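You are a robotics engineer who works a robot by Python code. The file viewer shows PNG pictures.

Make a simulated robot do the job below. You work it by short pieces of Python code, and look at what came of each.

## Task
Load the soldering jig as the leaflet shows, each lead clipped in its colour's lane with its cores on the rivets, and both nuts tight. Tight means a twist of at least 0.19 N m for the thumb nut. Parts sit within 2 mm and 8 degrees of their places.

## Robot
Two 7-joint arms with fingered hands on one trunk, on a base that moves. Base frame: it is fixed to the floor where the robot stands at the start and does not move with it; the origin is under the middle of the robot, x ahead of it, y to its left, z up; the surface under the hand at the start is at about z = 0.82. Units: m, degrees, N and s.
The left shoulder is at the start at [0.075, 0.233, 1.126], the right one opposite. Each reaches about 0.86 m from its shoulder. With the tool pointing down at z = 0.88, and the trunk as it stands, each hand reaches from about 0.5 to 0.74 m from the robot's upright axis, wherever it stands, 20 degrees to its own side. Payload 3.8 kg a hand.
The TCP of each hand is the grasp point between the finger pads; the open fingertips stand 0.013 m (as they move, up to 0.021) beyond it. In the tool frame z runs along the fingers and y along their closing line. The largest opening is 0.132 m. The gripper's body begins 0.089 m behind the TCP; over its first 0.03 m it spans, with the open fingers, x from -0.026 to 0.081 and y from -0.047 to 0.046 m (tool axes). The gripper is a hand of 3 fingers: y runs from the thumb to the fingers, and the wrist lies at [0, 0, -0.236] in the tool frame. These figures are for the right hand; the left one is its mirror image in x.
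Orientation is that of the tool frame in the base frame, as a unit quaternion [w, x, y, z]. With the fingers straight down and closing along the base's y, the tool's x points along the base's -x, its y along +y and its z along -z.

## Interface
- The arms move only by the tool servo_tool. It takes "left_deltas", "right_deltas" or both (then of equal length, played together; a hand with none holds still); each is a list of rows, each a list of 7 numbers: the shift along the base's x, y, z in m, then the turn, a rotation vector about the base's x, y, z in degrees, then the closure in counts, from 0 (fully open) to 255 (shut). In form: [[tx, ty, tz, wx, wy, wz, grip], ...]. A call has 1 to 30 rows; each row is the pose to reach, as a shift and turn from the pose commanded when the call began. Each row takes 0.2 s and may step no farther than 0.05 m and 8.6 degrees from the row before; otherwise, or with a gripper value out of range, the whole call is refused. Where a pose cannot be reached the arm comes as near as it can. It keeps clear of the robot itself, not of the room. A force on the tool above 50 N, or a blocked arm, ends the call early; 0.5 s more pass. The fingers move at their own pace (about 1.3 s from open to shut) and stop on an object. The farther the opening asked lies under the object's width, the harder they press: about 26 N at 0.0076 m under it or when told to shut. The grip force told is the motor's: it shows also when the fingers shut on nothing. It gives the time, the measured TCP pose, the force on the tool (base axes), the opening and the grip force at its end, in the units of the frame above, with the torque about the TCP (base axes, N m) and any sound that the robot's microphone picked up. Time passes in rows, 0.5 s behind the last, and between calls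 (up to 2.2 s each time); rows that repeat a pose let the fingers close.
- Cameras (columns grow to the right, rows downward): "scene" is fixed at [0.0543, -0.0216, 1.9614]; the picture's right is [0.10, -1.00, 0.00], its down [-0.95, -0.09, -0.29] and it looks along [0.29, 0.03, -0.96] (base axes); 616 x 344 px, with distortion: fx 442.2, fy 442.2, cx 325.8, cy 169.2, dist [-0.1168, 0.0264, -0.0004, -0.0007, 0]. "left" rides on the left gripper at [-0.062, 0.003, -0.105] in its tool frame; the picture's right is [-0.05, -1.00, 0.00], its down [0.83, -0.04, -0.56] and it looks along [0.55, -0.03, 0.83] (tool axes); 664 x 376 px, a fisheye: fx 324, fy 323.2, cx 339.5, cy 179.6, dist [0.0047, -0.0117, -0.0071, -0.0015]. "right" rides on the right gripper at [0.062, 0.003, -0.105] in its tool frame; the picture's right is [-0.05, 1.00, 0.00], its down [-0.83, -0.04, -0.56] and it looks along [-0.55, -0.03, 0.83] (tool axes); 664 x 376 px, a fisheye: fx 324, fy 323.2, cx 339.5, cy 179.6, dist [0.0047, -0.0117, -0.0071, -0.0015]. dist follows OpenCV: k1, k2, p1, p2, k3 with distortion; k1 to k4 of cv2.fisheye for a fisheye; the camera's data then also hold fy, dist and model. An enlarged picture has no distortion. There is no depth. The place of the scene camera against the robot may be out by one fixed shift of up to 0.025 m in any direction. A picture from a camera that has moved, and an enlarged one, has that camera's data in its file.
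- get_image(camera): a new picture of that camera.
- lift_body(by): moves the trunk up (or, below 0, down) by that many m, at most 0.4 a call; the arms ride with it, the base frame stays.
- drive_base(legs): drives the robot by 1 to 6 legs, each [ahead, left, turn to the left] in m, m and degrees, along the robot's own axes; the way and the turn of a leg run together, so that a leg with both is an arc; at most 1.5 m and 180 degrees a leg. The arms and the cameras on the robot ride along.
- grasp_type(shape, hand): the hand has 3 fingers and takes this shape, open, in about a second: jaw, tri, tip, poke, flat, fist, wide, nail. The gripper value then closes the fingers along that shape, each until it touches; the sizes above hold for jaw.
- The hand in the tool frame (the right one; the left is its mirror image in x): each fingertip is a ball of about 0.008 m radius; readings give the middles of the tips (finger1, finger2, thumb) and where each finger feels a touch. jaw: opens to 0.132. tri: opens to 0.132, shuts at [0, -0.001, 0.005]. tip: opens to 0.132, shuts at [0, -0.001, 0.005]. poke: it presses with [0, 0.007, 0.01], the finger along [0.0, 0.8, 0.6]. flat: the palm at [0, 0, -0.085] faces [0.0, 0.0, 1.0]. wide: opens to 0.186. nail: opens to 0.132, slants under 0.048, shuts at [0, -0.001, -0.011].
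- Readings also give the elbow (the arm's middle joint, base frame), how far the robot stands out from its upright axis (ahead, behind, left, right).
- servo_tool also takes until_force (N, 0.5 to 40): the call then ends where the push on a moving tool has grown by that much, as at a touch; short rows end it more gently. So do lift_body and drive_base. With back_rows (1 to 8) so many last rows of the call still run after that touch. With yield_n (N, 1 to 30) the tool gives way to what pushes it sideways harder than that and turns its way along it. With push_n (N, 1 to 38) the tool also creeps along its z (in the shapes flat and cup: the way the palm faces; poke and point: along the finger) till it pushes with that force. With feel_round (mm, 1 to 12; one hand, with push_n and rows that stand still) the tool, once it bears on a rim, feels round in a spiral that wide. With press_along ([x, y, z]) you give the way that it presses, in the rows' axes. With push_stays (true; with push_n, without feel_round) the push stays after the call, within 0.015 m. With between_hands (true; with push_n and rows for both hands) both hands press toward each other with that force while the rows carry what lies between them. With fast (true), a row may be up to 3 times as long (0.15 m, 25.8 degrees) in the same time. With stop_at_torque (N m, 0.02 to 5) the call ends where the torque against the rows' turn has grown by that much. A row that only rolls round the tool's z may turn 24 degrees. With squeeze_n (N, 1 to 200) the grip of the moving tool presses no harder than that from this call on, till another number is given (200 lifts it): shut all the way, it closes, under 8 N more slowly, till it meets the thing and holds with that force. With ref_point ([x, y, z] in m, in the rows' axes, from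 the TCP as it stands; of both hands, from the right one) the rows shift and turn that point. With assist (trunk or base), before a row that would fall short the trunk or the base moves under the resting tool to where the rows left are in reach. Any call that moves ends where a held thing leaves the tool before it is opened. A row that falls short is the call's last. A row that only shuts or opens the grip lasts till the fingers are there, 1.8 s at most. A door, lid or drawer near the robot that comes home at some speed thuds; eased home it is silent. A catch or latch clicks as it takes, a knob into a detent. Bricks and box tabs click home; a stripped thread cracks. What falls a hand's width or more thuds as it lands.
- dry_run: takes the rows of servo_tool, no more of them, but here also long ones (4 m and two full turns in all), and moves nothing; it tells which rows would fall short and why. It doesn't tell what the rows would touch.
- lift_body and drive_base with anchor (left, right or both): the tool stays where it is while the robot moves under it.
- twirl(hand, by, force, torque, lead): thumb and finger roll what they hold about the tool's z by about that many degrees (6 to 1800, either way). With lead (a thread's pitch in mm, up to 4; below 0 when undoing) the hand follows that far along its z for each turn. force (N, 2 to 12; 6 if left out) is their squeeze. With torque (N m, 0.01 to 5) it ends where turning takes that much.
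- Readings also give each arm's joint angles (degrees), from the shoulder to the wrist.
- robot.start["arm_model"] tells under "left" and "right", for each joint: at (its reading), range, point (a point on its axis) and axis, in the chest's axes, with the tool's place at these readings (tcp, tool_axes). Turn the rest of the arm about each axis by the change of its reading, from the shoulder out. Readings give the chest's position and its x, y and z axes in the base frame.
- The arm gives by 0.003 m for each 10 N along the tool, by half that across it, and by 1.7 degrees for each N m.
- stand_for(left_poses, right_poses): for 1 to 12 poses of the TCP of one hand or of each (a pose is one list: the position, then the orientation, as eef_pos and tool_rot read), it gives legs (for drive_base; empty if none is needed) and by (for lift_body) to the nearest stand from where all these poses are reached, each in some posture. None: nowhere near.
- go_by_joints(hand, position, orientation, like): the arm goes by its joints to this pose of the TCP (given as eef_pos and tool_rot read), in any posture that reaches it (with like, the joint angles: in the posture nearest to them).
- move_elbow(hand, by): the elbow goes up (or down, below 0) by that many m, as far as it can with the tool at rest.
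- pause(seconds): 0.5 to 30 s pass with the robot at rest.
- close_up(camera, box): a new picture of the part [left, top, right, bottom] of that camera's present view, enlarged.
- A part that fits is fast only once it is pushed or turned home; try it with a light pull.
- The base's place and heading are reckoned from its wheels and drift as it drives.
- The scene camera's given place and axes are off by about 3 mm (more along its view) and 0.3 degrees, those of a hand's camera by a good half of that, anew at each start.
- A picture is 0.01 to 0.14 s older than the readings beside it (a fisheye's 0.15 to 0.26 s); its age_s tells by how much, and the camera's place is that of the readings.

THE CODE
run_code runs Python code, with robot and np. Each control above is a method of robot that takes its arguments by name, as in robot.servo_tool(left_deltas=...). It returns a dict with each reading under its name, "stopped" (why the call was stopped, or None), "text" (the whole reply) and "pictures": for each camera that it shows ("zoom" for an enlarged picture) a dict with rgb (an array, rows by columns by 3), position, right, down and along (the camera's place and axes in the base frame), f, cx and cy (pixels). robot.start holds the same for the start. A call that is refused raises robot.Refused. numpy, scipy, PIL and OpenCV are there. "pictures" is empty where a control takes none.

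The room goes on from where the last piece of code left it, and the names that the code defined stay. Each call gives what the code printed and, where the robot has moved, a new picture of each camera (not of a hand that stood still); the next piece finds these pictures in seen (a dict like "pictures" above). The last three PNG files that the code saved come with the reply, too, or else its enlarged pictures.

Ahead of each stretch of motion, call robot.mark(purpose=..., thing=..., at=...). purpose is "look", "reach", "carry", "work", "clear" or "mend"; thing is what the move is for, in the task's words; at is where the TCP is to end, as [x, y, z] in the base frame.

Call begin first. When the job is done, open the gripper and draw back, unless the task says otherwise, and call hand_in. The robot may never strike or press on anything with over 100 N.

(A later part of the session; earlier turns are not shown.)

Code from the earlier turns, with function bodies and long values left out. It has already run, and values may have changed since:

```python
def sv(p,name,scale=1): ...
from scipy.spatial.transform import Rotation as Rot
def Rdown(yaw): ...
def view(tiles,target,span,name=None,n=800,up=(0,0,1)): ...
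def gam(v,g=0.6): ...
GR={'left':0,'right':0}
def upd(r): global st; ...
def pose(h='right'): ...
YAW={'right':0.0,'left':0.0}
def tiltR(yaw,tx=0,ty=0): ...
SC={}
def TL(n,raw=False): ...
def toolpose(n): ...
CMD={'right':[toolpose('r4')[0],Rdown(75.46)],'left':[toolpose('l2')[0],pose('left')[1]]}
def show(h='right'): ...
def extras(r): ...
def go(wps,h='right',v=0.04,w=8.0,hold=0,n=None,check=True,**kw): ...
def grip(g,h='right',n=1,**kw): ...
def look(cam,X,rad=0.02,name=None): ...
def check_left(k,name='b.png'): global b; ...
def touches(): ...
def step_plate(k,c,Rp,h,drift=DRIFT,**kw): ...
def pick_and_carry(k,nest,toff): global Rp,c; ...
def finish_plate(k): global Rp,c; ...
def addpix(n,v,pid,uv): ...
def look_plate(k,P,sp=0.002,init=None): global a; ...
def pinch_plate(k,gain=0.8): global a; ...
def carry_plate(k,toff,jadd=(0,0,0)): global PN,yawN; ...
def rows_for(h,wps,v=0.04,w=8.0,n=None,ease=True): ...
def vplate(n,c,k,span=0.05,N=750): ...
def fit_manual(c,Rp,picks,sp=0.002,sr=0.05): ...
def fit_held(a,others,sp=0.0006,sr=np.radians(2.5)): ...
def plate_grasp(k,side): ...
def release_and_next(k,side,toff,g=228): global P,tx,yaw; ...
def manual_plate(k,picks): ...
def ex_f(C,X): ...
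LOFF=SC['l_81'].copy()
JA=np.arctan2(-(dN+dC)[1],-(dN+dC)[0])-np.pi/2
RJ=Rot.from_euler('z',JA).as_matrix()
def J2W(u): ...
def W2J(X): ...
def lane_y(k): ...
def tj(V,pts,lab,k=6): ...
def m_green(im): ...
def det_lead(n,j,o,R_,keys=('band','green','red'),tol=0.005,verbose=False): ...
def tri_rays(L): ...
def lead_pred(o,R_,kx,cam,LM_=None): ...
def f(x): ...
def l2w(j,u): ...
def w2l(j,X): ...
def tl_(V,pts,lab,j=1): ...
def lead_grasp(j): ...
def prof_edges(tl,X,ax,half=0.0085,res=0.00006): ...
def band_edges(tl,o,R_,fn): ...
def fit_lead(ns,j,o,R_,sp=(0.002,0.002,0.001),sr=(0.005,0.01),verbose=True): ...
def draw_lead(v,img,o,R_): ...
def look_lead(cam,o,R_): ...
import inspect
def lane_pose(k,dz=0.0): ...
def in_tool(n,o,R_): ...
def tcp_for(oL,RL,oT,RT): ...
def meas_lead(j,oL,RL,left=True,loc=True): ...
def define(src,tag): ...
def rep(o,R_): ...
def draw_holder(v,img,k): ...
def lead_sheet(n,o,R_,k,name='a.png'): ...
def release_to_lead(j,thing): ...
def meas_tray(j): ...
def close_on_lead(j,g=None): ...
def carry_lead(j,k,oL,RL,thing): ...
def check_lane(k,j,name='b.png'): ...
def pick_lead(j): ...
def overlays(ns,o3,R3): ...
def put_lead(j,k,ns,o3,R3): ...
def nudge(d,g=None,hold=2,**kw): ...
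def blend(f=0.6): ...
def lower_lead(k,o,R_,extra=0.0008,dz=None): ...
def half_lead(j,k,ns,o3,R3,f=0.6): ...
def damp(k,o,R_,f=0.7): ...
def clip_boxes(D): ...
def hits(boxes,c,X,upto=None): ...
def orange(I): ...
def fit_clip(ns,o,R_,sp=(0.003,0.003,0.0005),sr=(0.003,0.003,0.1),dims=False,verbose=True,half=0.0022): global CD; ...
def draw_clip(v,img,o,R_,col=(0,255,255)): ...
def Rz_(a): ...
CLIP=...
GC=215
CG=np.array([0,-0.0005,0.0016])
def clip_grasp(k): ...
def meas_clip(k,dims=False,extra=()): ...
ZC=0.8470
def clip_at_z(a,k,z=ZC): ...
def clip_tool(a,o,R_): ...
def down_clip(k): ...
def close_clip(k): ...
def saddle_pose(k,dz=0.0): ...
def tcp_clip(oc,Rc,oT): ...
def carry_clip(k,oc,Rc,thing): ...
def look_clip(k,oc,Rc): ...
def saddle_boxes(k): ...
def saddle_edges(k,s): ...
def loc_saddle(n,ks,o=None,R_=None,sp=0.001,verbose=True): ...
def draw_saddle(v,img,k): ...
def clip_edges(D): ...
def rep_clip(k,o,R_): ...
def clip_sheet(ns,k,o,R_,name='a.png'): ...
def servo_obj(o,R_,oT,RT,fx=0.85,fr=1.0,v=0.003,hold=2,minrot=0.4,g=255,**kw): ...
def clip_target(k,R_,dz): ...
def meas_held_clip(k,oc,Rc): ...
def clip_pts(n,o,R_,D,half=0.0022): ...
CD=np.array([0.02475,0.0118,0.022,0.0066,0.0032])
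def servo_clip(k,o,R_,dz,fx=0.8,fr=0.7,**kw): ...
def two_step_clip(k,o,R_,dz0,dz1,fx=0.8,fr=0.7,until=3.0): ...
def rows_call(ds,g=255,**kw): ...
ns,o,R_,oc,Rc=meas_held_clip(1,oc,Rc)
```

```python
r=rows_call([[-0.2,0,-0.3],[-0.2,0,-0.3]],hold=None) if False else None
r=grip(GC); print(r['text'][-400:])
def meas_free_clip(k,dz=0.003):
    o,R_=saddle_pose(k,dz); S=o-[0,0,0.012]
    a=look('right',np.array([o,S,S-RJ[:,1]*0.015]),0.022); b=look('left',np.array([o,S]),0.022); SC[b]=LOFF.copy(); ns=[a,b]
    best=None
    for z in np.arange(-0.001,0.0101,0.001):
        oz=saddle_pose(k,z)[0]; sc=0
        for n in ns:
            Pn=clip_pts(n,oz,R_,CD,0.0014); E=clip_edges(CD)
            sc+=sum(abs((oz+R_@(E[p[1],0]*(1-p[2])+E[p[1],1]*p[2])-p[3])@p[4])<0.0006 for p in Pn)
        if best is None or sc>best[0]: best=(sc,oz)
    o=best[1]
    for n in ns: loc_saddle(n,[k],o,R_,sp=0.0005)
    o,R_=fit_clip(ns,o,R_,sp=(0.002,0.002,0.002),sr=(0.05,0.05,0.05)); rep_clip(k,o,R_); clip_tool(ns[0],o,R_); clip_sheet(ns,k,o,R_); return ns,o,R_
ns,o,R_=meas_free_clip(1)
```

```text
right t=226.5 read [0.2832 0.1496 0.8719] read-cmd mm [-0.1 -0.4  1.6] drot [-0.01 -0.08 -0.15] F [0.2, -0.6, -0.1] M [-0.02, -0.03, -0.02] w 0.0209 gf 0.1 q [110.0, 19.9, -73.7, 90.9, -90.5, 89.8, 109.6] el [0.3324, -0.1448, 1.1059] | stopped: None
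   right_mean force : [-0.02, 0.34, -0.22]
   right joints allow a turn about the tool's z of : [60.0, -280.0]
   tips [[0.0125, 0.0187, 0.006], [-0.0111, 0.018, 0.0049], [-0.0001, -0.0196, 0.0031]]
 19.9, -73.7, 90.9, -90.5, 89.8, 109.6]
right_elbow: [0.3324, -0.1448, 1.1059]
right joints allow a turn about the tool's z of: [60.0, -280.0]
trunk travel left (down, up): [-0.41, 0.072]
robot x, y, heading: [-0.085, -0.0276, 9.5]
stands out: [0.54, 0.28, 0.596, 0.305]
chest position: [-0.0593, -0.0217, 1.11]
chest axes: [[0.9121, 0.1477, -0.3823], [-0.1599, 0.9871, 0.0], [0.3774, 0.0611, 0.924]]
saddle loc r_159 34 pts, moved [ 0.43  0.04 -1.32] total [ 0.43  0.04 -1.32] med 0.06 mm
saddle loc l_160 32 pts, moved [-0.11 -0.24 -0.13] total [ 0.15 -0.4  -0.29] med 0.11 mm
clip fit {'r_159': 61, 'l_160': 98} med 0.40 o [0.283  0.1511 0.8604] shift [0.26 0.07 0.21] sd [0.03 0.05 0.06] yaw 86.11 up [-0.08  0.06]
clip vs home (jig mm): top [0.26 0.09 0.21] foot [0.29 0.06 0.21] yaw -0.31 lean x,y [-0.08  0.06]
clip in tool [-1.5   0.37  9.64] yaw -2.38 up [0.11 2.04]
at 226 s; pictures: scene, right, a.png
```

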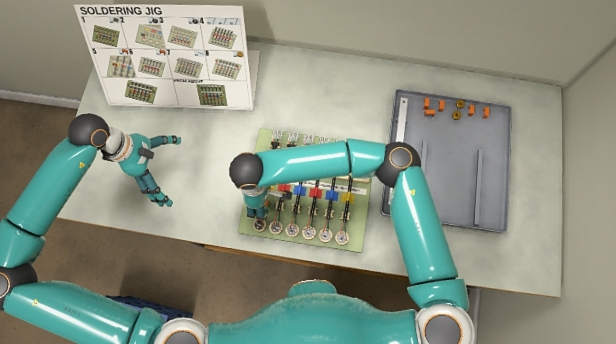

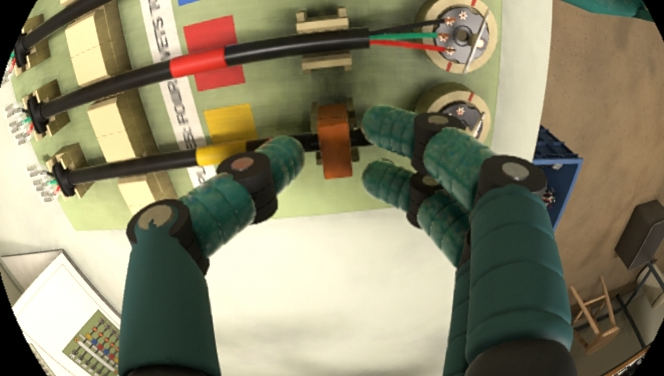

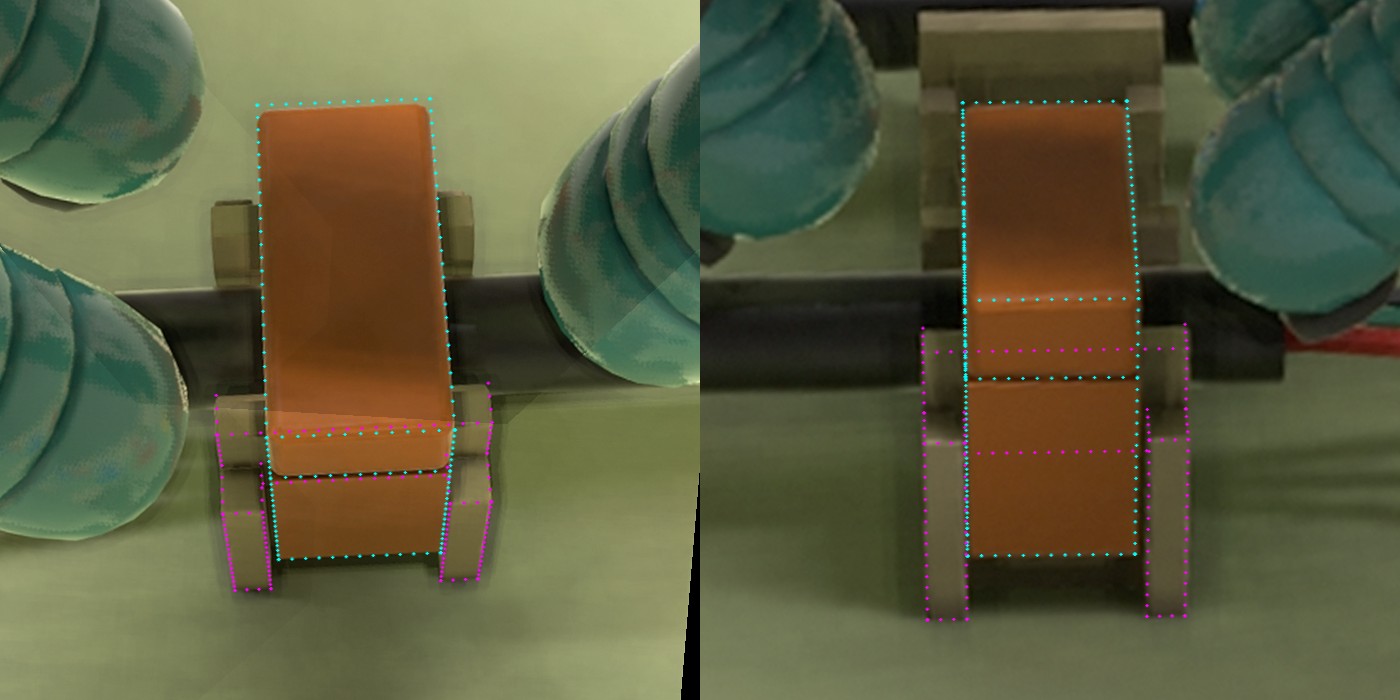

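```python
oT=saddle_pose(1)[0]; yawS=np.degrees(JA)+90
robot.mark(purpose='work',thing='first clip',at=[float(x) for x in oT+[0,0,0.012]])
p=CMD['right'][0].copy(); up=np.r_[p[:2]+(o-toolpose(ns[0])[0])[:2]*0.7,p[2]+0.0075]
r=go([(up,yawS-0.3,GC)],v=0.004)
r=grip(255)
z0=pose('right')[0][2]
r=rows_call([[0,0,-1.5*(i+1)] for i in range(9)],until_force=14.0); print(r['text'][:200]); print([k for k in r if 'sound' in k or 'hear' in k or 'micro' in k])
ns,o,R_=meas_free_clip(1)
```

```text
right t=227.1 read [0.2834 0.1505 0.8772] read-cmd mm [ 0.5 -0.5 -0.6] drot [-0.33 -0.15 -0.32] F [0.1, 0.1, -0.7] M [0.04, 0.01, 0.04] w 0.0212 gf 0.0 q [111.1, 19.9, -73.8, 92.1, -91.3, 90.1, 108.3] el [0.3306, -0.1472, 1.1121] | stopped: None
   right joints allow a turn about the tool's z of : [60.0, -280.0]
right t=228.6 read [0.2833 0.1505 0.877 ] read-cmd mm [ 0.4 -0.5 -0.8] drot [-0.33 -0.15 -0.32] F [-0.6, -0.7, 0.4] M [0.03, 0.06, 0.0] w 0.0001 gf 6.9 q [111.1, 19.9, -73.8, 92.1, -91.3, 90.1, 108.3] el [0.3306, -0.1472, 1.1121] | stopped: None
   right_mean force : [-0.11, -0.05, 0.18]
   right joints allow a turn about the tool's z of : [60.0, -280.0]
   tips [[0.0111, 0.0047, 0.0041], [-0.0116, 0.0037, 0.0037], [-0.0006, -0.0054, 0.0024]]
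right t=230.9 read [0.2825 0.1524 0.8734] read-cmd mm [-0.4  1.4  9.1] drot [-0.41 -0.23 -0.32] F [-0.6, 0.0, 2.0] M [-0.02, 0.01, -0.01] w 0.0001 gf 7.1 q [110.8, 19.7, -74.0, 91.8, -91.6, 89.8, 108.1] el [0.3332, -0.1433, 1.1112] | stopped: stopped in row 9 (right hand): the force on the tool changed by as much as was asked; the commanded pose now lies on the row's line, as far along as the tool got
   right joints allow a turn about the tool's z of : [60.0, -280.0]
   heard : snap
   stopped in row 9 (right hand) : the force on the tool changed by as much as was asked; the commanded pose now lies on the row's line, as far along as the tool got
time_s: 230.9
left_eef_pos: [0.3101, 0.3548, 0.9845]
left_tool_rot: [-0.123, -0.694, 0.698, -0.122]
left_force: [-0.4, 0.0, 0.9]
left_moment: [-0.02, 0.01, 0.0]
left_grip_width: 0.1323
left_grasp_forc
['heard']
saddle loc r_161 30 pts, moved [ 0.32  0.04 -0.92] total [ 0.32  0.04 -0.92] med 0.05 mm
saddle loc l_162 35 pts, moved [-0.1  -0.12 -1.02] total [ 0.17 -0.28 -1.19] med 0.14 mm
clip fit {'r_161': 23, 'l_162': 57} med 0.33 o [0.2827 0.151  0.8605] shift [-0.12 -0.02 -0.65] sd [0.07 0.17 0.17] yaw 86.17 up [-0.22  0.2 ]
clip vs home (jig mm): top [-0.11 -0.02  0.35] foot [-0.03 -0.1   0.35] yaw -0.25 lean x,y [-0.23  0.19]
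clip in tool [ 0.62  0.7  12.29] yaw 0.31 up [-0.38  0.53]
at 231 s; pictures: scene, right, a.png
```

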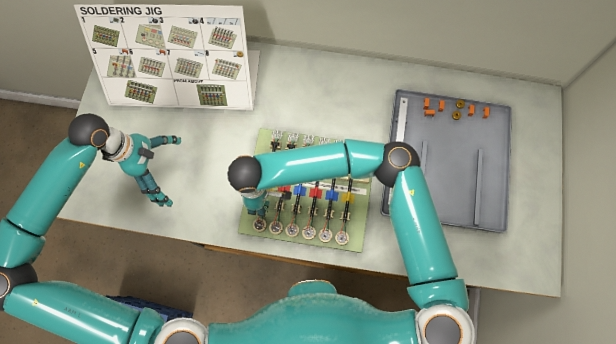

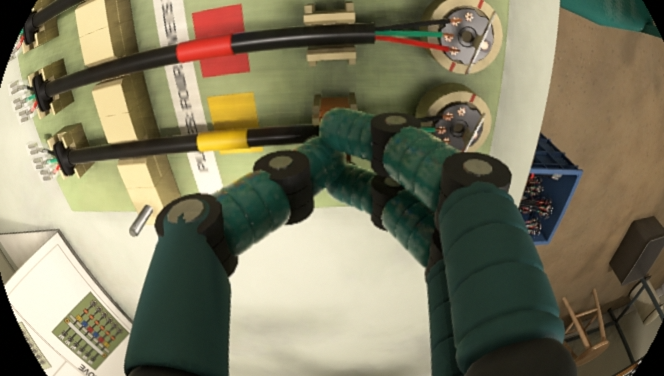

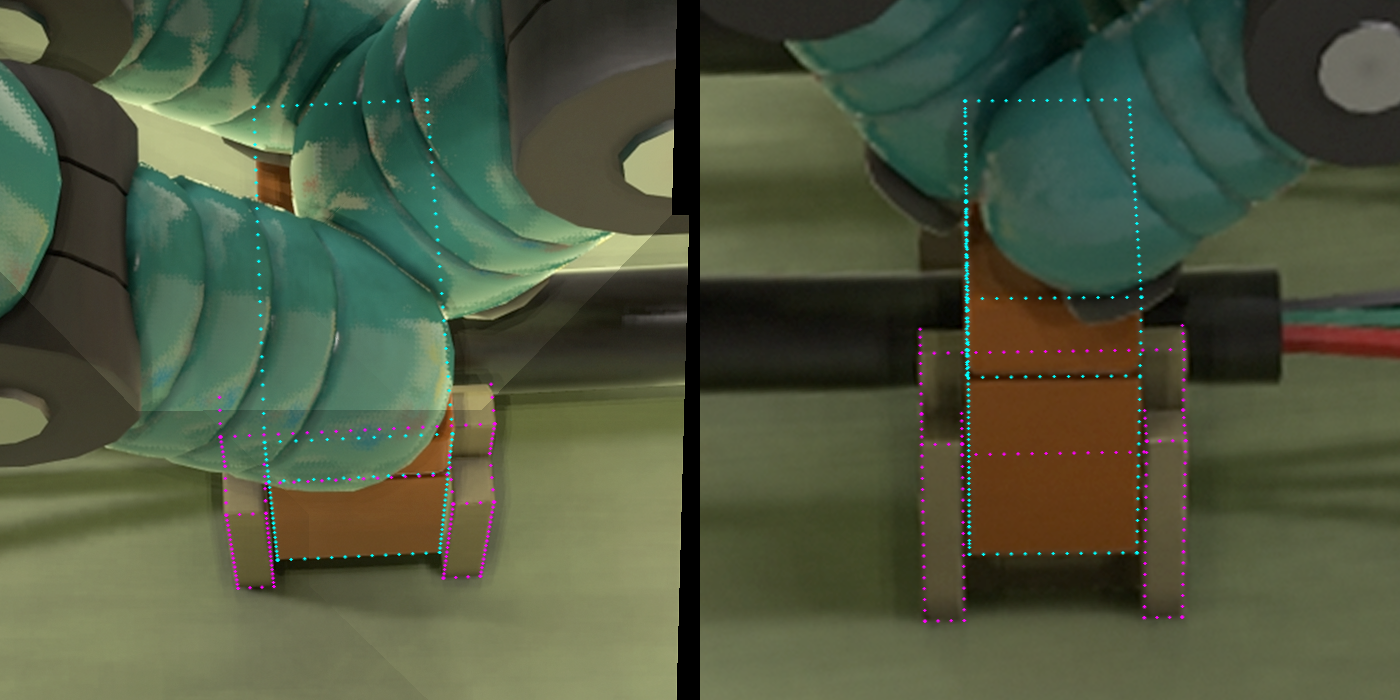

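```python
def to_clip(k,thing):
    p0=CMD['right'][0].copy(); y0=YAW['right']; g0=GR['right']
    CLIP[k]['o'][2]=ZC+0.0005; P,yaw=clip_grasp(k); H=P+[0,0,0.028]; print(P,yaw)
    robot.mark(purpose='reach',thing=thing,at=[float(x) for x in P])
    mid=(p0+H)/2; mid[2]=0.912
    r=go([(p0+[0,0,0.014],y0,g0),(np.r_[p0[:2]+(H-p0)[:2]*0.06,0.901],y0+(yaw-y0)*0.05,g0),(mid,(y0+yaw)/2,GC),(np.r_[H[:2]-(H-p0)[:2]*0.05,0.893],yaw-(yaw-y0)*0.03,GC),(H,yaw,GC)],hold=4)
    a,o,R_=meas_clip(k); o,R_=clip_at_z(a,k); return a
def check_clip(k,name='b.png'):
    o,R_=saddle_pose(k); b=look('left',np.array([o,o-[0,0,0.012],o-RJ[:,0]*0.06-[0,0,0.01]]),0.025); SC[b]=LOFF.copy()
    sv(gam(view(TL(b),o-RJ[:,0]*0.025-[0,0,0.012],0.11,n=1000)['rgb'][250:750],0.8),name)
ZC=0.8472
a=to_clip(2,'second clip'); check_clip(1)
```

```text
[ 0.6025 -0.3001  0.8493] 176.42108705498987
right t=235.1 read [ 0.602  -0.3003  0.876 ] read-cmd mm [-0.5 -0.2 -1.3] drot [-0.12 -0.11 -0.26] F [-0.2, 0.1, 0.5] M [0.01, 0.02, 0.01] w 0.021 gf 0.0 q [96.6, 61.4, -66.9, 53.2, -90.7, 89.9, -64.3] el [0.3146, -0.3855, 1.111] | stopped: None
   right_mean force : [0.36, 0.04, -0.23]
   right joints allow a turn about the tool's z of : [230.0, -100.0]
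clip fit {'r_163': 92} med 0.27 o [ 0.6028 -0.2994  0.8475] shift [ 0.2   0.22 -0.17] sd [0.12 0.03 0.27] yaw -3.58 up [0.16 0.25]
clip in tool [ 1.21 -1.43 28.35] yaw 0.38
clip fit {'r_163': 92} med 0.31 o [ 0.6026 -0.2994  0.8471] shift [0.04 0.24 0.12] sd [0.09 0.03 0.2 ] yaw -3.57 up [0.13 0.29]
at 235 s; pictures: scene, right, a.png, b.png
```

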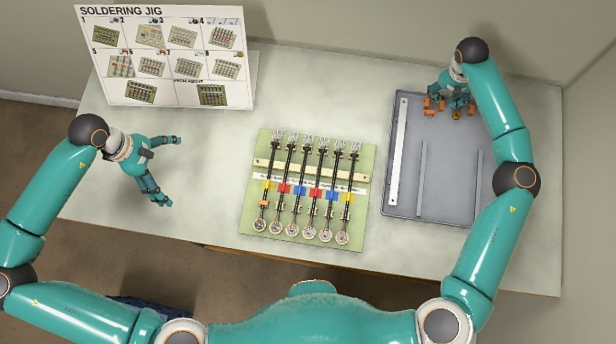

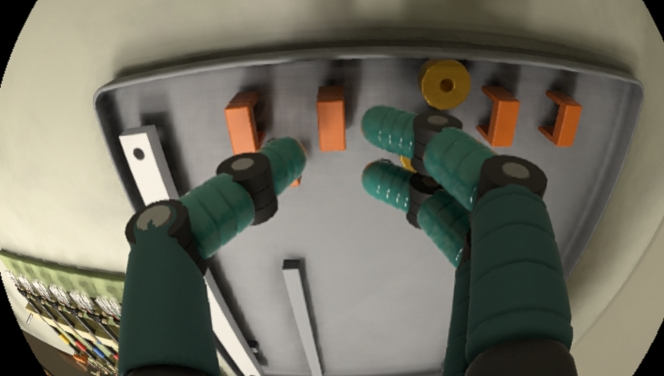

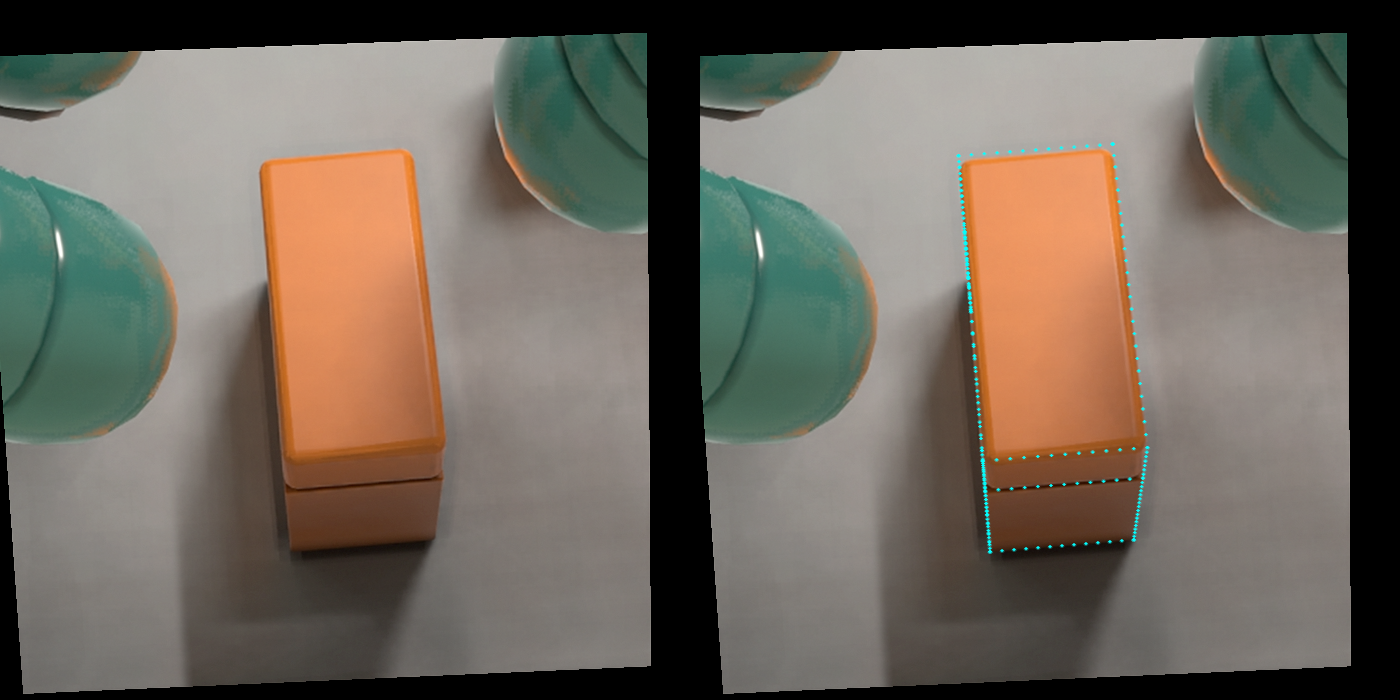

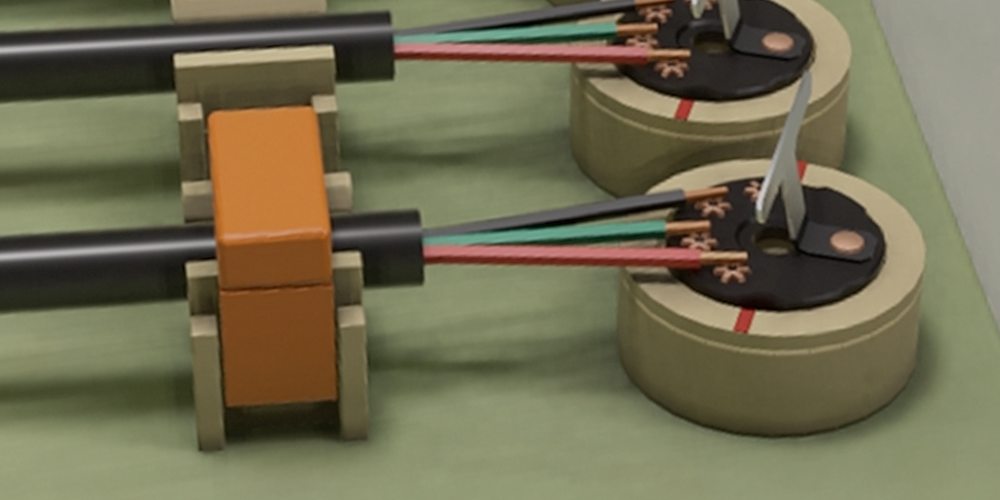

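```python
def pick_clip(k):
    blend(0.4); oc=down_clip(k)*1e3
    assert abs(oc[0])<1.7 and abs(oc[1]+0.5)<2.0 and 0<oc[2]<3.1,oc
    oc,Rc=close_clip(k); assert touches()==3; return oc,Rc
oc,Rc=pick_clip(2)
```

```text
right t=236.6 read [ 0.6034 -0.2992  0.8477] read-cmd mm [ 0.8  0.7 -1. ] drot [-0.12 -0.11 -0.25] F [0.0, 0.0, 0.2] M [-0.03, 0.0, 0.01] w 0.021 gf 0.0 q [94.5, 59.9, -67.3, 51.9, -91.2, 87.2, -64.8] el [0.3164, -0.382, 1.1011] | stopped: None
   right_mean force : [-0.09, -0.09, 0.15]
   right joints allow a turn about the tool's z of : [230.0, -100.0]
clip fit {'r_165': 64} med 0.31 o [ 0.6025 -0.2995  0.8472] shift [-0.14 -0.14  0.2 ] sd [0.12 0.03 0.22] yaw -3.54 up [0.2  0.31]
clip in tool [-0.38 -0.13  1.19] yaw 0.29 up [ 0.11 -0.15]
right t=237.7 read [ 0.6035 -0.2993  0.8479] read-cmd mm [ 0.9  0.6 -0.8] drot [-0.12 -0.11 -0.25] F [0.0, -0.7, 0.3] M [0.0, -0.03, 0.03] w 0.0089 gf 7.4 q [94.5, 59.9, -67.3, 51.9, -91.2, 87.2, -64.8] el [0.3164, -0.382, 1.1011] | stopped: None
   right_mean force : [-0.04, -0.08, -0.05]
   right_touch : [[0.0106, 0.0066, 0.0051], [-0.0116, 0.0057, 0.0056], [-0.0004, -0.0065, 0.0038]]
   right joints allow a turn about the tool's z of : [230.0, -100.0]
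   tips [[0.0118, 0.0121, 0.0054], [-0.0123, 0.013, 0.0049], [0.0002, -0.0134, 0.0033]]
clip fit {'r_166': 55} med 0.38 o [ 0.6027 -0.2989  0.8471] shift [ 0.27  0.68 -0.09] sd [0.13 0.05 0.22] yaw -3.33 up [ 0.44 -0.17]
clip in tool [-0.27 -0.91  1.53] yaw 0.07 up [0.38 0.31]
at 238 s; pictures: scene, right, a.png
```

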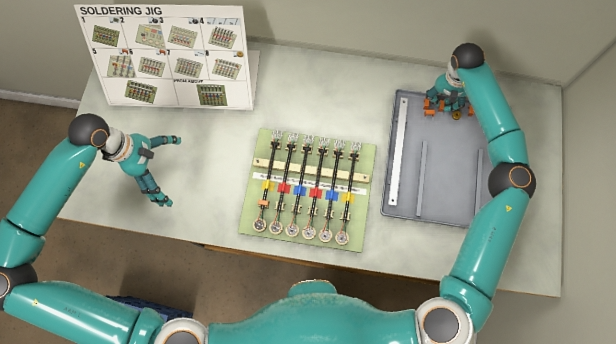

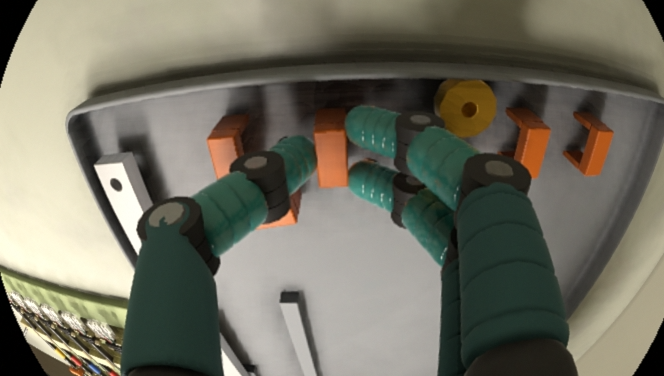

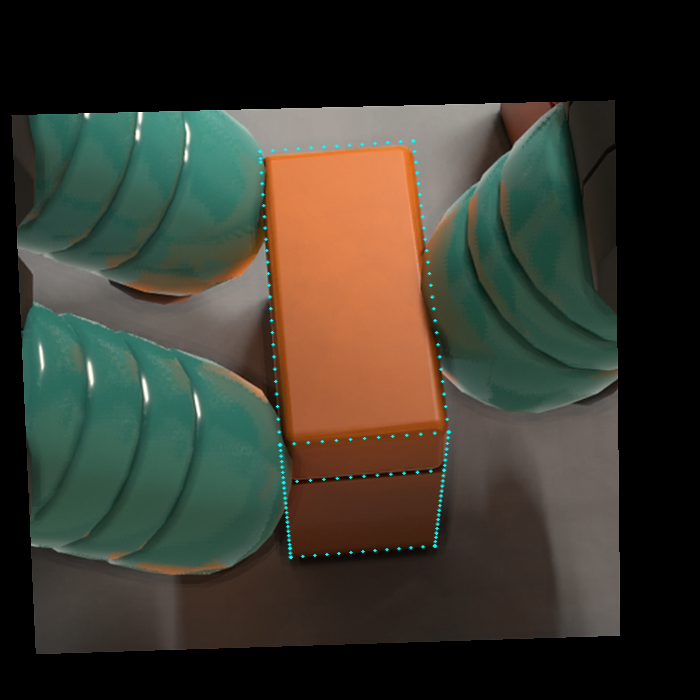

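```python
define(inspect.getsource(carry_clip).replace("0.0215","0.0205"),'carry_clip')
carry_clip(2,oc,Rc,'second clip')
ns,o,R_,oc,Rc=meas_held_clip(2,oc,Rc)
```

```text
clip heading at hover 86.41948916191181 [0.2792 0.1089 0.8822]
right t=242.1 read [0.281  0.1084 0.8793] read-cmd mm [ 1.8 -0.5 -2.9] drot [-0.01 -0.49 -0.6 ] F [0.1, 0.4, 0.4] M [0.0, 0.02, -0.04] w 0.0079 gf 6.7 q [109.4, 27.0, -73.4, 102.2, -91.2, 90.2, 110.6] el [0.3433, -0.1845, 1.1158] | stopped: None
   right_mean force : [0.07, 0.07, 0.09]
   right_touch : [[0.0111, 0.0059, 0.0043], [-0.0114, 0.0065, 0.0052], [-0.0002, -0.006, 0.0048]]
   right joints allow a turn about the tool's z of : [60.0, -280.0]
saddle loc r_167 39 pts, moved [-0.43 -0.17 -0.3 ] total [-0.43 -0.17 -0.3 ] med 0.08 mm
saddle loc l_168 25 pts, moved [-0.22 -0.13 -0.01] total [ 0.05 -0.28 -0.17] med 0.12 mm
clip fit {'r_167': 45, 'l_168': 46} med 0.39 o [0.28   0.1093 0.8777] shift [-1.94  0.64 -0.03] sd [0.04 0.05 0.05] yaw -90.94 up [-1.76 -0.75]
clip vs home (jig mm): top [-0.17  0.19 17.56] foot [ 0.49  0.52 17.57] yaw 2.64 lean x,y [-1.71 -0.86]
clip in tool [-0.62  0.26  1.8 ] yaw -1.98 up [0.38 1.73]
at 242 s; pictures: scene, right, a.png
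```

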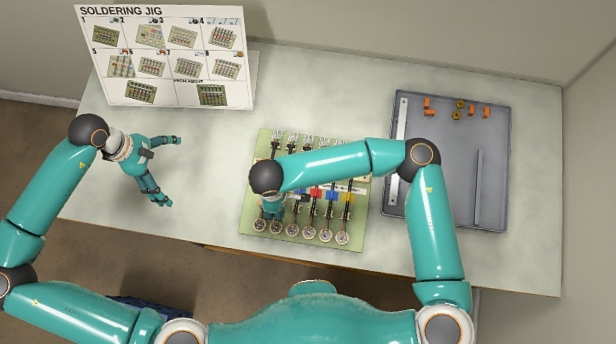

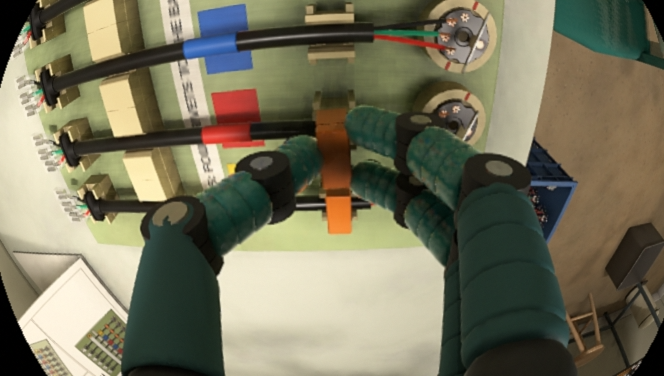

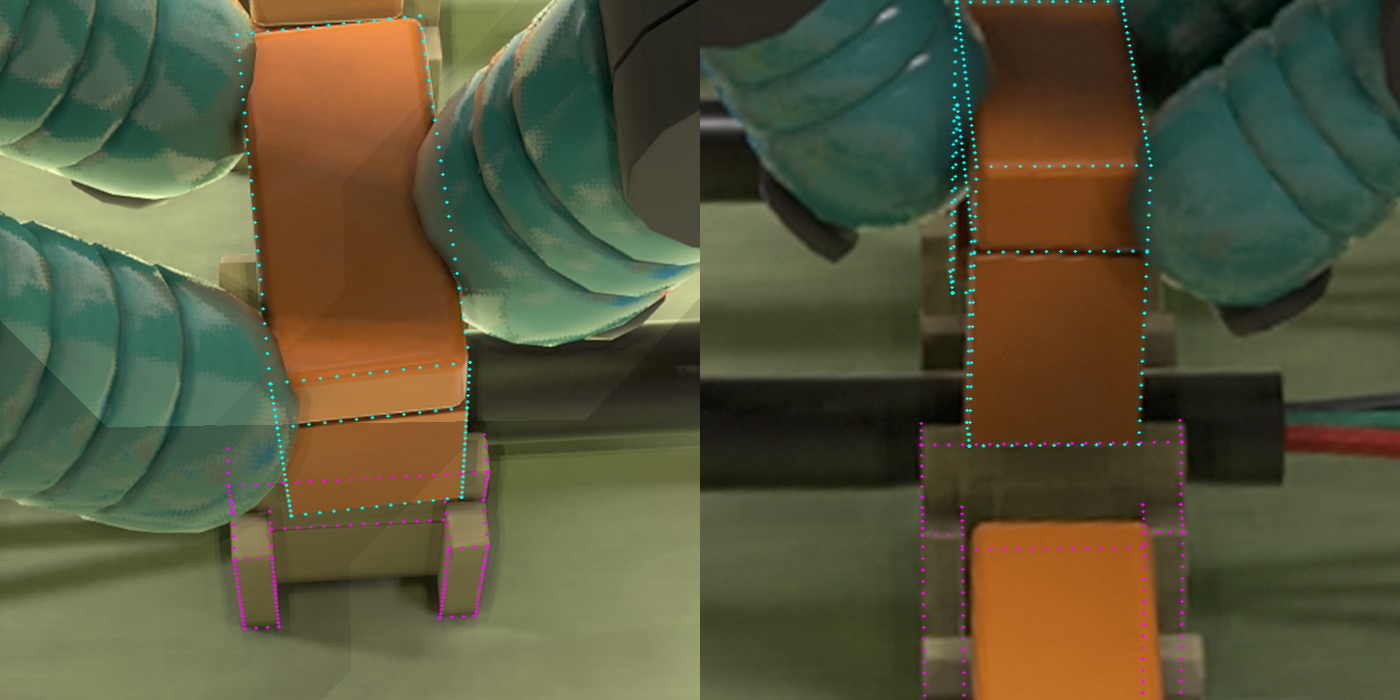

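```python
e=pose('right')[0]-CMD['right'][0]
r=two_step_clip(2,o-e*[0.3,0.3,0.5],R_,0.0185,0.0127,fr=0.8)
ns,o,R_,oc,Rc=meas_held_clip(2,oc,Rc)
```

```text
servo shift [ 0.61 -0.23 -6.31] rot [-0.57  1.42 -2.1 ]
right t=243.5 read [0.2824 0.1071 0.8752] read-cmd mm [ 2.6 -1.5 -0.7] drot [-0.13 -0.03 -0.59] F [-0.3, -0.3, -0.3] M [-0.02, -0.02, 0.02] w 0.0079 gf 6.6 q [108.8, 26.5, -73.5, 100.3, -90.2, 90.4, 111.1] el [0.3433, -0.1837, 1.1098] | stopped: None
   right_mean force : [-0.12, -0.06, 0.11]
   right_touch : [[0.0102, 0.0056, 0.0048], [-0.0114, 0.0066, 0.0053], [0.0003, -0.0058, 0.0045]]
   right joints allow a turn about the tool's z of : [60.0, -280.0]
saddle loc r_169 33 pts, moved [-0.37  0.57 -0.23] total [-0.37  0.57 -0.23] med 0.13 mm
saddle loc l_170 26 pts, moved [-0.21 -0.19 -0.04] total [ 0.06 -0.35 -0.2 ] med 0.13 mm
clip fit {'r_169': 47, 'l_170': 67} med 0.59 o [0.2805 0.1089 0.8736] shift [-1.6   1.13  0.19] sd [0.04 0.05 0.05] yaw -93.56 up [-0.29  0.35]
clip vs home (jig mm): top [ 0.41 -0.19 13.41] foot [ 0.53 -0.32 13.41] yaw 0.02 lean x,y [-0.31  0.33]
clip in tool [-0.64  0.28  1.75] yaw -1.43 up [0.26 1.85]
at 244 s; pictures: scene, right, a.png
```

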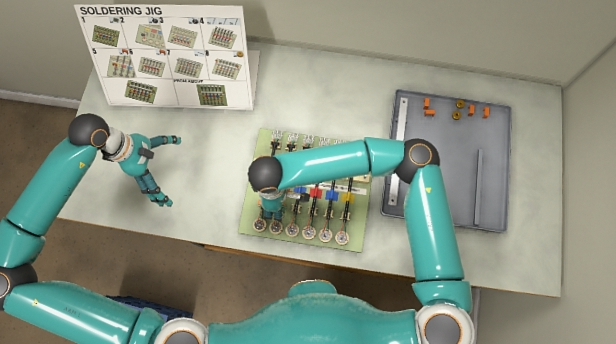

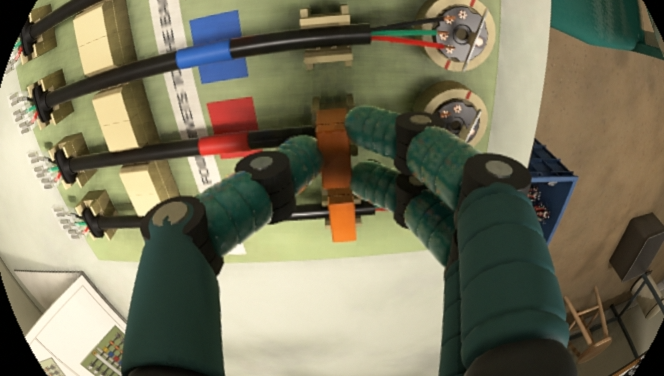

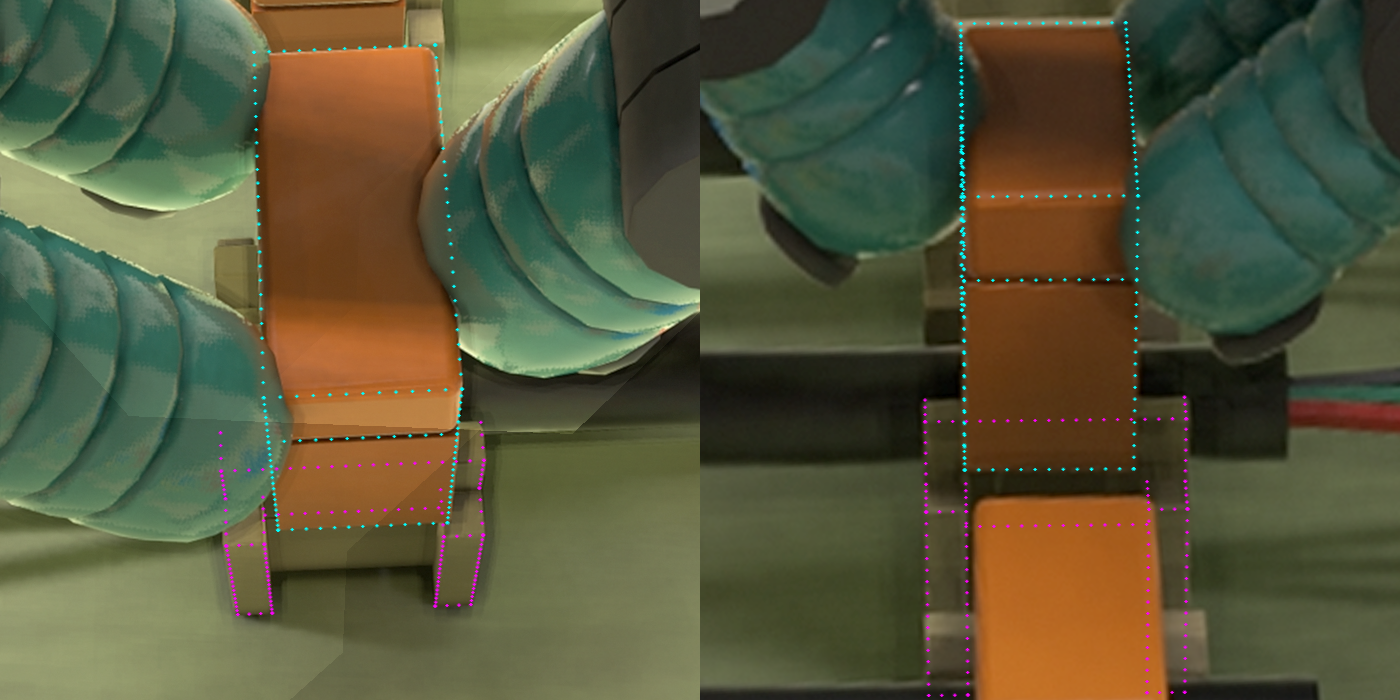

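```python
def enter_clip(k,o,R_,oc,Rc,fx=0.65,dzT=7.6):
    oT=saddle_pose(k)[0]; f=RJ.T@(o-R_[:,2]*CD[2]-oT+[0,0,CD[2]])*1e3; dx,dy=-fx*f[0],-0.5*f[1]; dz=f[2]-dzT; free=max(f[2]-11.2,0)
    zs=[0,min(free,0.8)]; 
    while zs[-1]<dz-0.2: zs.append(min(zs[-1]+1.3,dz))
    r=rows_call([[dx,dy,-z] for z in zs+[zs[-1]]*2],until_force=3.0)
    return meas_held_clip(k,oc,Rc)
ns,o,R_,oc,Rc=enter_clip(2,o,R_,oc,Rc)
```

```text
right t=245.3 read [0.2803 0.1085 0.8713] read-cmd mm [ 0.8 -0.3  1.2] drot [-0.13 -0.03 -0.51] F [0.7, 0.0, -0.2] M [-0.03, 0.03, -0.02] w 0.0079 gf 6.7 q [108.5, 26.3, -73.8, 100.3, -90.6, 90.1, 111.2] el [0.3429, -0.1845, 1.1073] | stopped: None
   right_mean force : [-0.19, 0.0, 0.05]
   right_touch : [[0.0114, 0.0061, 0.0053], [-0.0117, 0.0067, 0.0054], [-0.0002, -0.0062, 0.0044]]
   right joints allow a turn about the tool's z of : [60.0, -280.0]
saddle loc r_171 33 pts, moved [ 0.12  0.19 -2.5 ] total [ 0.12  0.19 -2.5 ] med 0.09 mm
saddle loc l_172 25 pts, moved [-0.19 -0.11 -0.02] total [ 0.08 -0.27 -0.19] med 0.14 mm
clip fit {'r_171': 43, 'l_172': 59} med 0.66 o [0.2796 0.1094 0.8688] shift [-0.41  0.26 -0.72] sd [0.04 0.07 0.09] yaw -93.78 up [-0.11  1.25]
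clip vs home (jig mm): top [-0.54  0.3   8.64] foot [-0.47 -0.18  8.65] yaw -0.20 lean x,y [-0.19  1.24]
clip in tool [-0.05  0.29  0.52] yaw -1.28 up [-0.61  1.74]
at 245 s; pictures: scene, right, a.png
```

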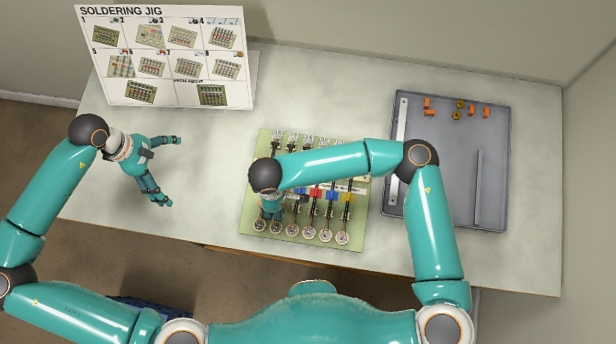

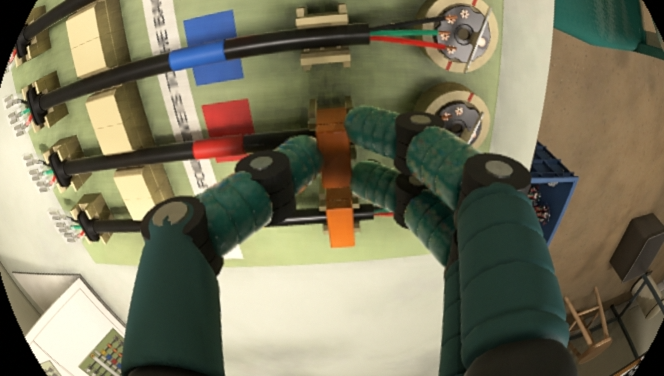

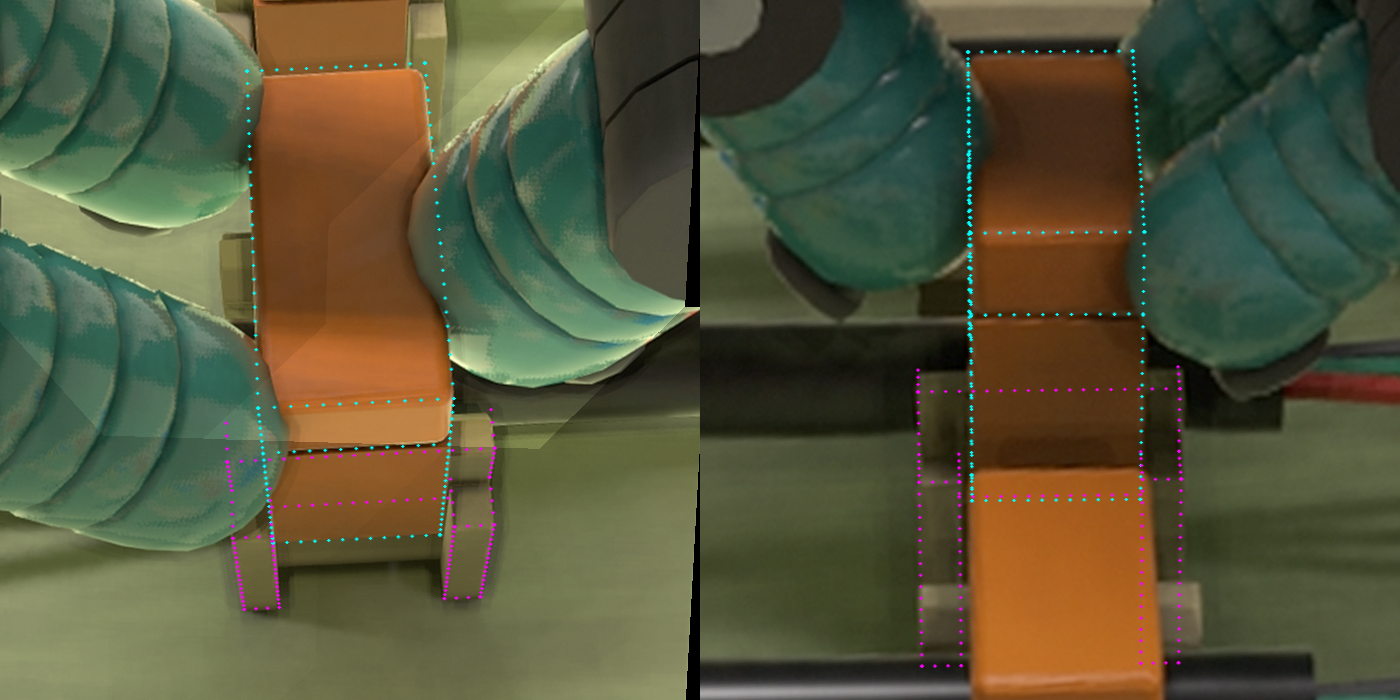

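```python
def drop_press(k,thing):
    grip(222); ns,o,R_=meas_free_clip(k); f=RJ.T@(o-saddle_pose(k)[0])*1e3
    assert abs(f[2])<1.5 and np.hypot(*f[:2])<1.2,f
    oT=saddle_pose(k)[0]; robot.mark(purpose='work',thing=thing,at=[float(x) for x in oT+[0,0,0.012]])
    p=CMD['right'][0].copy(); pv=toolpose(ns[0])[0]; pv[2]=0.5*(pv[2]+pose('right')[0][2]); up=p+(oT+[0,0,0.0165]-pv)*[0.7,0.7,1]
    rows,K=rows_for('right',[(up,yawS-0.3,222)],0.004,8.0); rows=rows+[rows[-1][:6]+[255]]
    r=upd(robot.servo_tool(right_deltas=rows)); CMD['right']=[up,Rdown(yawS-0.3)]; YAW['right']=yawS-0.3; GR['right']=255; show(); extras(r)
    r=rows_call([[0,0,-1.6*(i+1)] for i in range(9)],until_force=14.0)
    return r
r=drop_press(2,'second clip')
```

```text
right t=246.5 read [0.2804 0.1086 0.8713] read-cmd mm [ 0.9 -0.2  1.2] drot [-0.13 -0.03 -0.51] F [-0.1, 0.2, -0.1] M [0.01, -0.03, -0.01] w 0.0149 gf 0.0 q [108.5, 26.3, -73.8, 100.3, -90.6, 90.1, 111.2] el [0.3429, -0.1845, 1.1073] | stopped: None
   right_mean force : [-0.07, 0.15, 0.18]
   right joints allow a turn about the tool's z of : [60.0, -280.0]
   tips [[0.0125, 0.0165, 0.0061], [-0.0122, 0.0167, 0.0045], [-0.0005, -0.0174, 0.0031]]
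saddle loc r_173 33 pts, moved [ 0.27  0.5  -3.03] total [ 0.27  0.5  -3.03] med 0.06 mm
saddle loc l_174 26 pts, moved [-0.21 -0.09 -1.64] total [ 0.05 -0.25 -1.8 ] med 0.12 mm
clip fit {'r_173': 66, 'l_174': 60} med 0.49 o [0.2801 0.1092 0.8592] shift [-0.03  0.17 -0.95] sd [0.03 0.06 0.07] yaw 86.91 up [0.57 0.23]
clip vs home (jig mm): top [-0.05  0.17 -0.95] foot [-0.26  0.07 -0.95] yaw 0.49 lean x,y [0.55 0.26]
clip in tool [ 0.41 -0.23  9.59] yaw -2.00 up [0.35 0.97]
right t=248.3 read [0.2805 0.1071 0.8751] read-cmd mm [ 1.  -1.2 -1.6] drot [-0.09 -0.24 -0.32] F [-0.1, 1.0, 0.5] M [-0.01, 0.01, 0.01] w 0.0 gf 6.8 q [109.1, 26.8, -73.7, 102.0, -91.4, 90.1, 111.1] el [0.3409, -0.1869, 1.1099] | stopped: None
   right joints allow a turn about the tool's z of : [60.0, -280.0]
right t=250.3 read [0.2793 0.1083 0.8745] read-cmd mm [-0.2 -0.  12.2] drot [-0.08 -0.08 -0.32] F [-0.1, 0.0, 0.8] M [0.02, -0.02, 0.0] w 0.0 gf 7.2 q [109.0, 26.7, -73.8, 102.0, -91.6, 90.0, 111.1] el [0.3444, -0.1832, 1.1109] | stopped: stopped in row 7 (right hand): the force on the tool changed by as much as was asked; the commanded pose now lies on the row's line, as far along as the tool got
   right joints allow a turn about the tool's z of : [60.0, -280.0]
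   heard : snap
   stopped in row 7 (right hand) : the force on the tool changed by as much as was asked; the commanded pose now lies on the row's line, as far along as the tool got
at 250 s; pictures: scene, right, a.png
```

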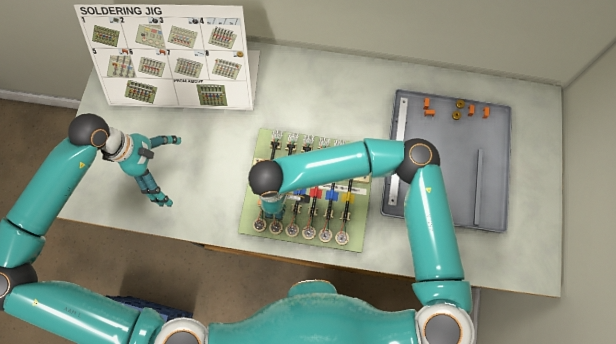

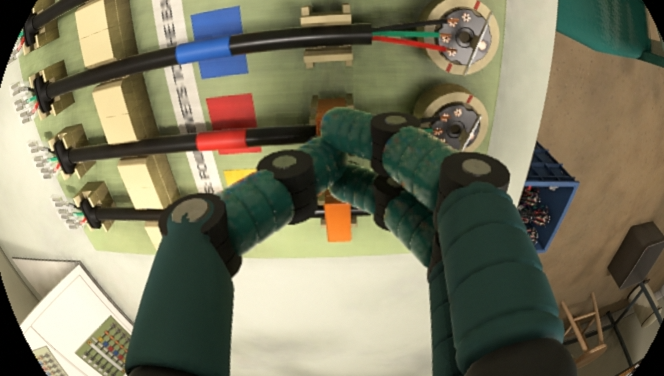

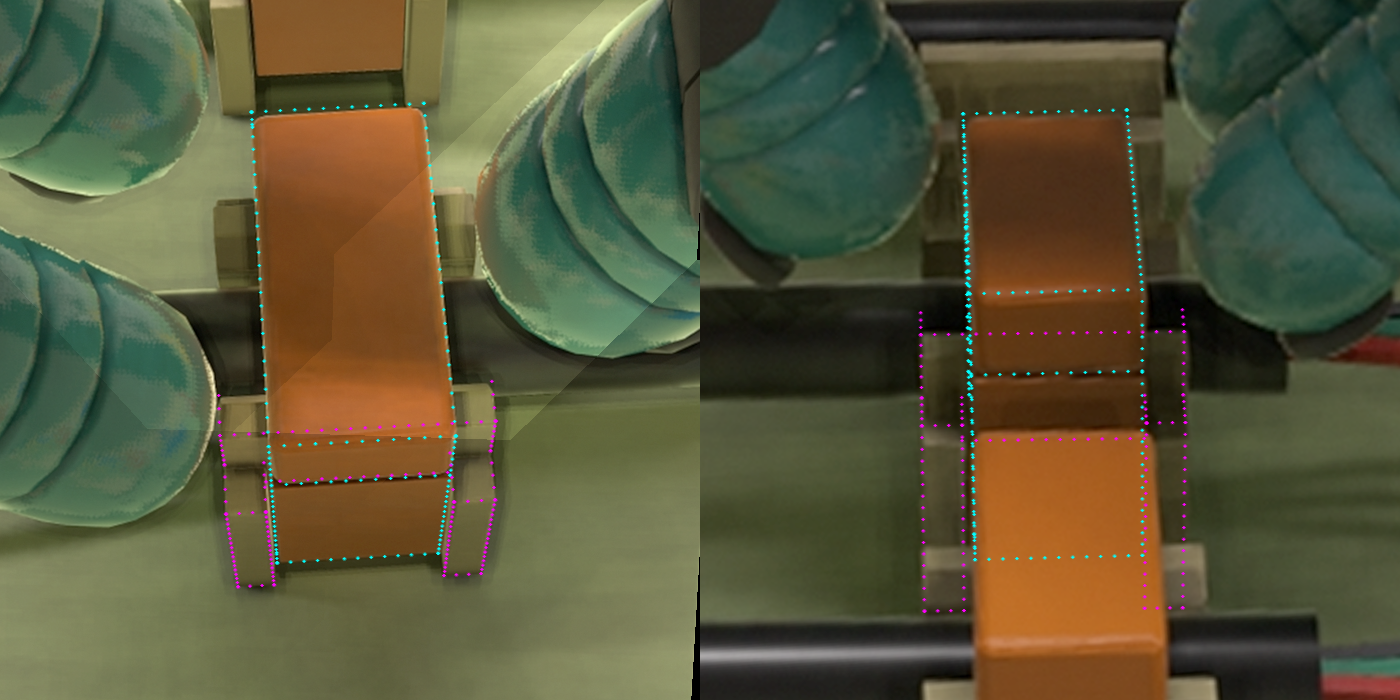

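```python
CYAW={1:-180}
_clip_grasp=clip_grasp
def clip_grasp(k):
    o,R_=CLIP[k]['o'],CLIP[k]['R']; yaw=np.degrees(np.arctan2(R_[1,0],R_[0,0]))%180
    if yaw<45: yaw+=180
    yaw+=CYAW.get(k,0); return o-Rdown(yaw).apply(CG),yaw
src=inspect.getsource(loc_saddle).replace("(SC[n][:3]+x-s0)/sp]","Wp@(SC[n][:3]+x-s0)]").replace("    s0=SC[n][:3].copy()\n","""    if n[0]=='l': SC[n]=SC[n]+np.array([-0.00017,-0.00017,-0.00008,0,0,0])
    s0=SC[n][:3].copy(); u=campose(n)[0]-saddle_pose(ks[0])[0]; u/=np.linalg.norm(u)
    Wp=np.eye(3)/0.00006 if n[0]=='l' else np.eye(3)/0.0007+np.outer(u,u)/0.00025
""")
define(src,'loc_saddle')
define(inspect.getsource(drop_press).replace("0.0165","0.018").replace("range(9)","range(10)"),'drop_press')
a=to_clip(1,'third clip'); check_clip(2)
```

```text
[ 0.605  -0.2571  0.8493] -3.4771119279615164
right t=254.0 read [ 0.606  -0.258   0.8769] read-cmd mm [ 1.  -0.9 -0.4] drot [-0.12 -0.11 -0.38] F [-0.1, -0.5, -0.1] M [0.03, 0.03, 0.02] w 0.0207 gf 0.1 q [99.3, 57.4, -69.2, 52.5, -89.9, 89.5, 119.3] el [0.3284, -0.3614, 1.1162] | stopped: None
   right_mean force : [0.26, 0.17, -0.25]
   right joints allow a turn about the tool's z of : [50.0, -290.0]
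clip fit {'r_175': 56} med 0.18 o [ 0.6048 -0.2575  0.8477] shift [-0.08  0.14 -0.03] sd [0.13 0.03 0.26] yaw -3.54 up [0.03 0.08]
clip in tool [ 1.28  0.05 29.55] yaw 0.51
clip fit {'r_175': 56} med 0.27 o [ 0.605  -0.2575  0.8472] shift [0.11 0.12 0.21] sd [0.13 0.03 0.27] yaw -3.54 up [0.08 0.08]
at 254 s; pictures: scene, right, a.png, b.png
```

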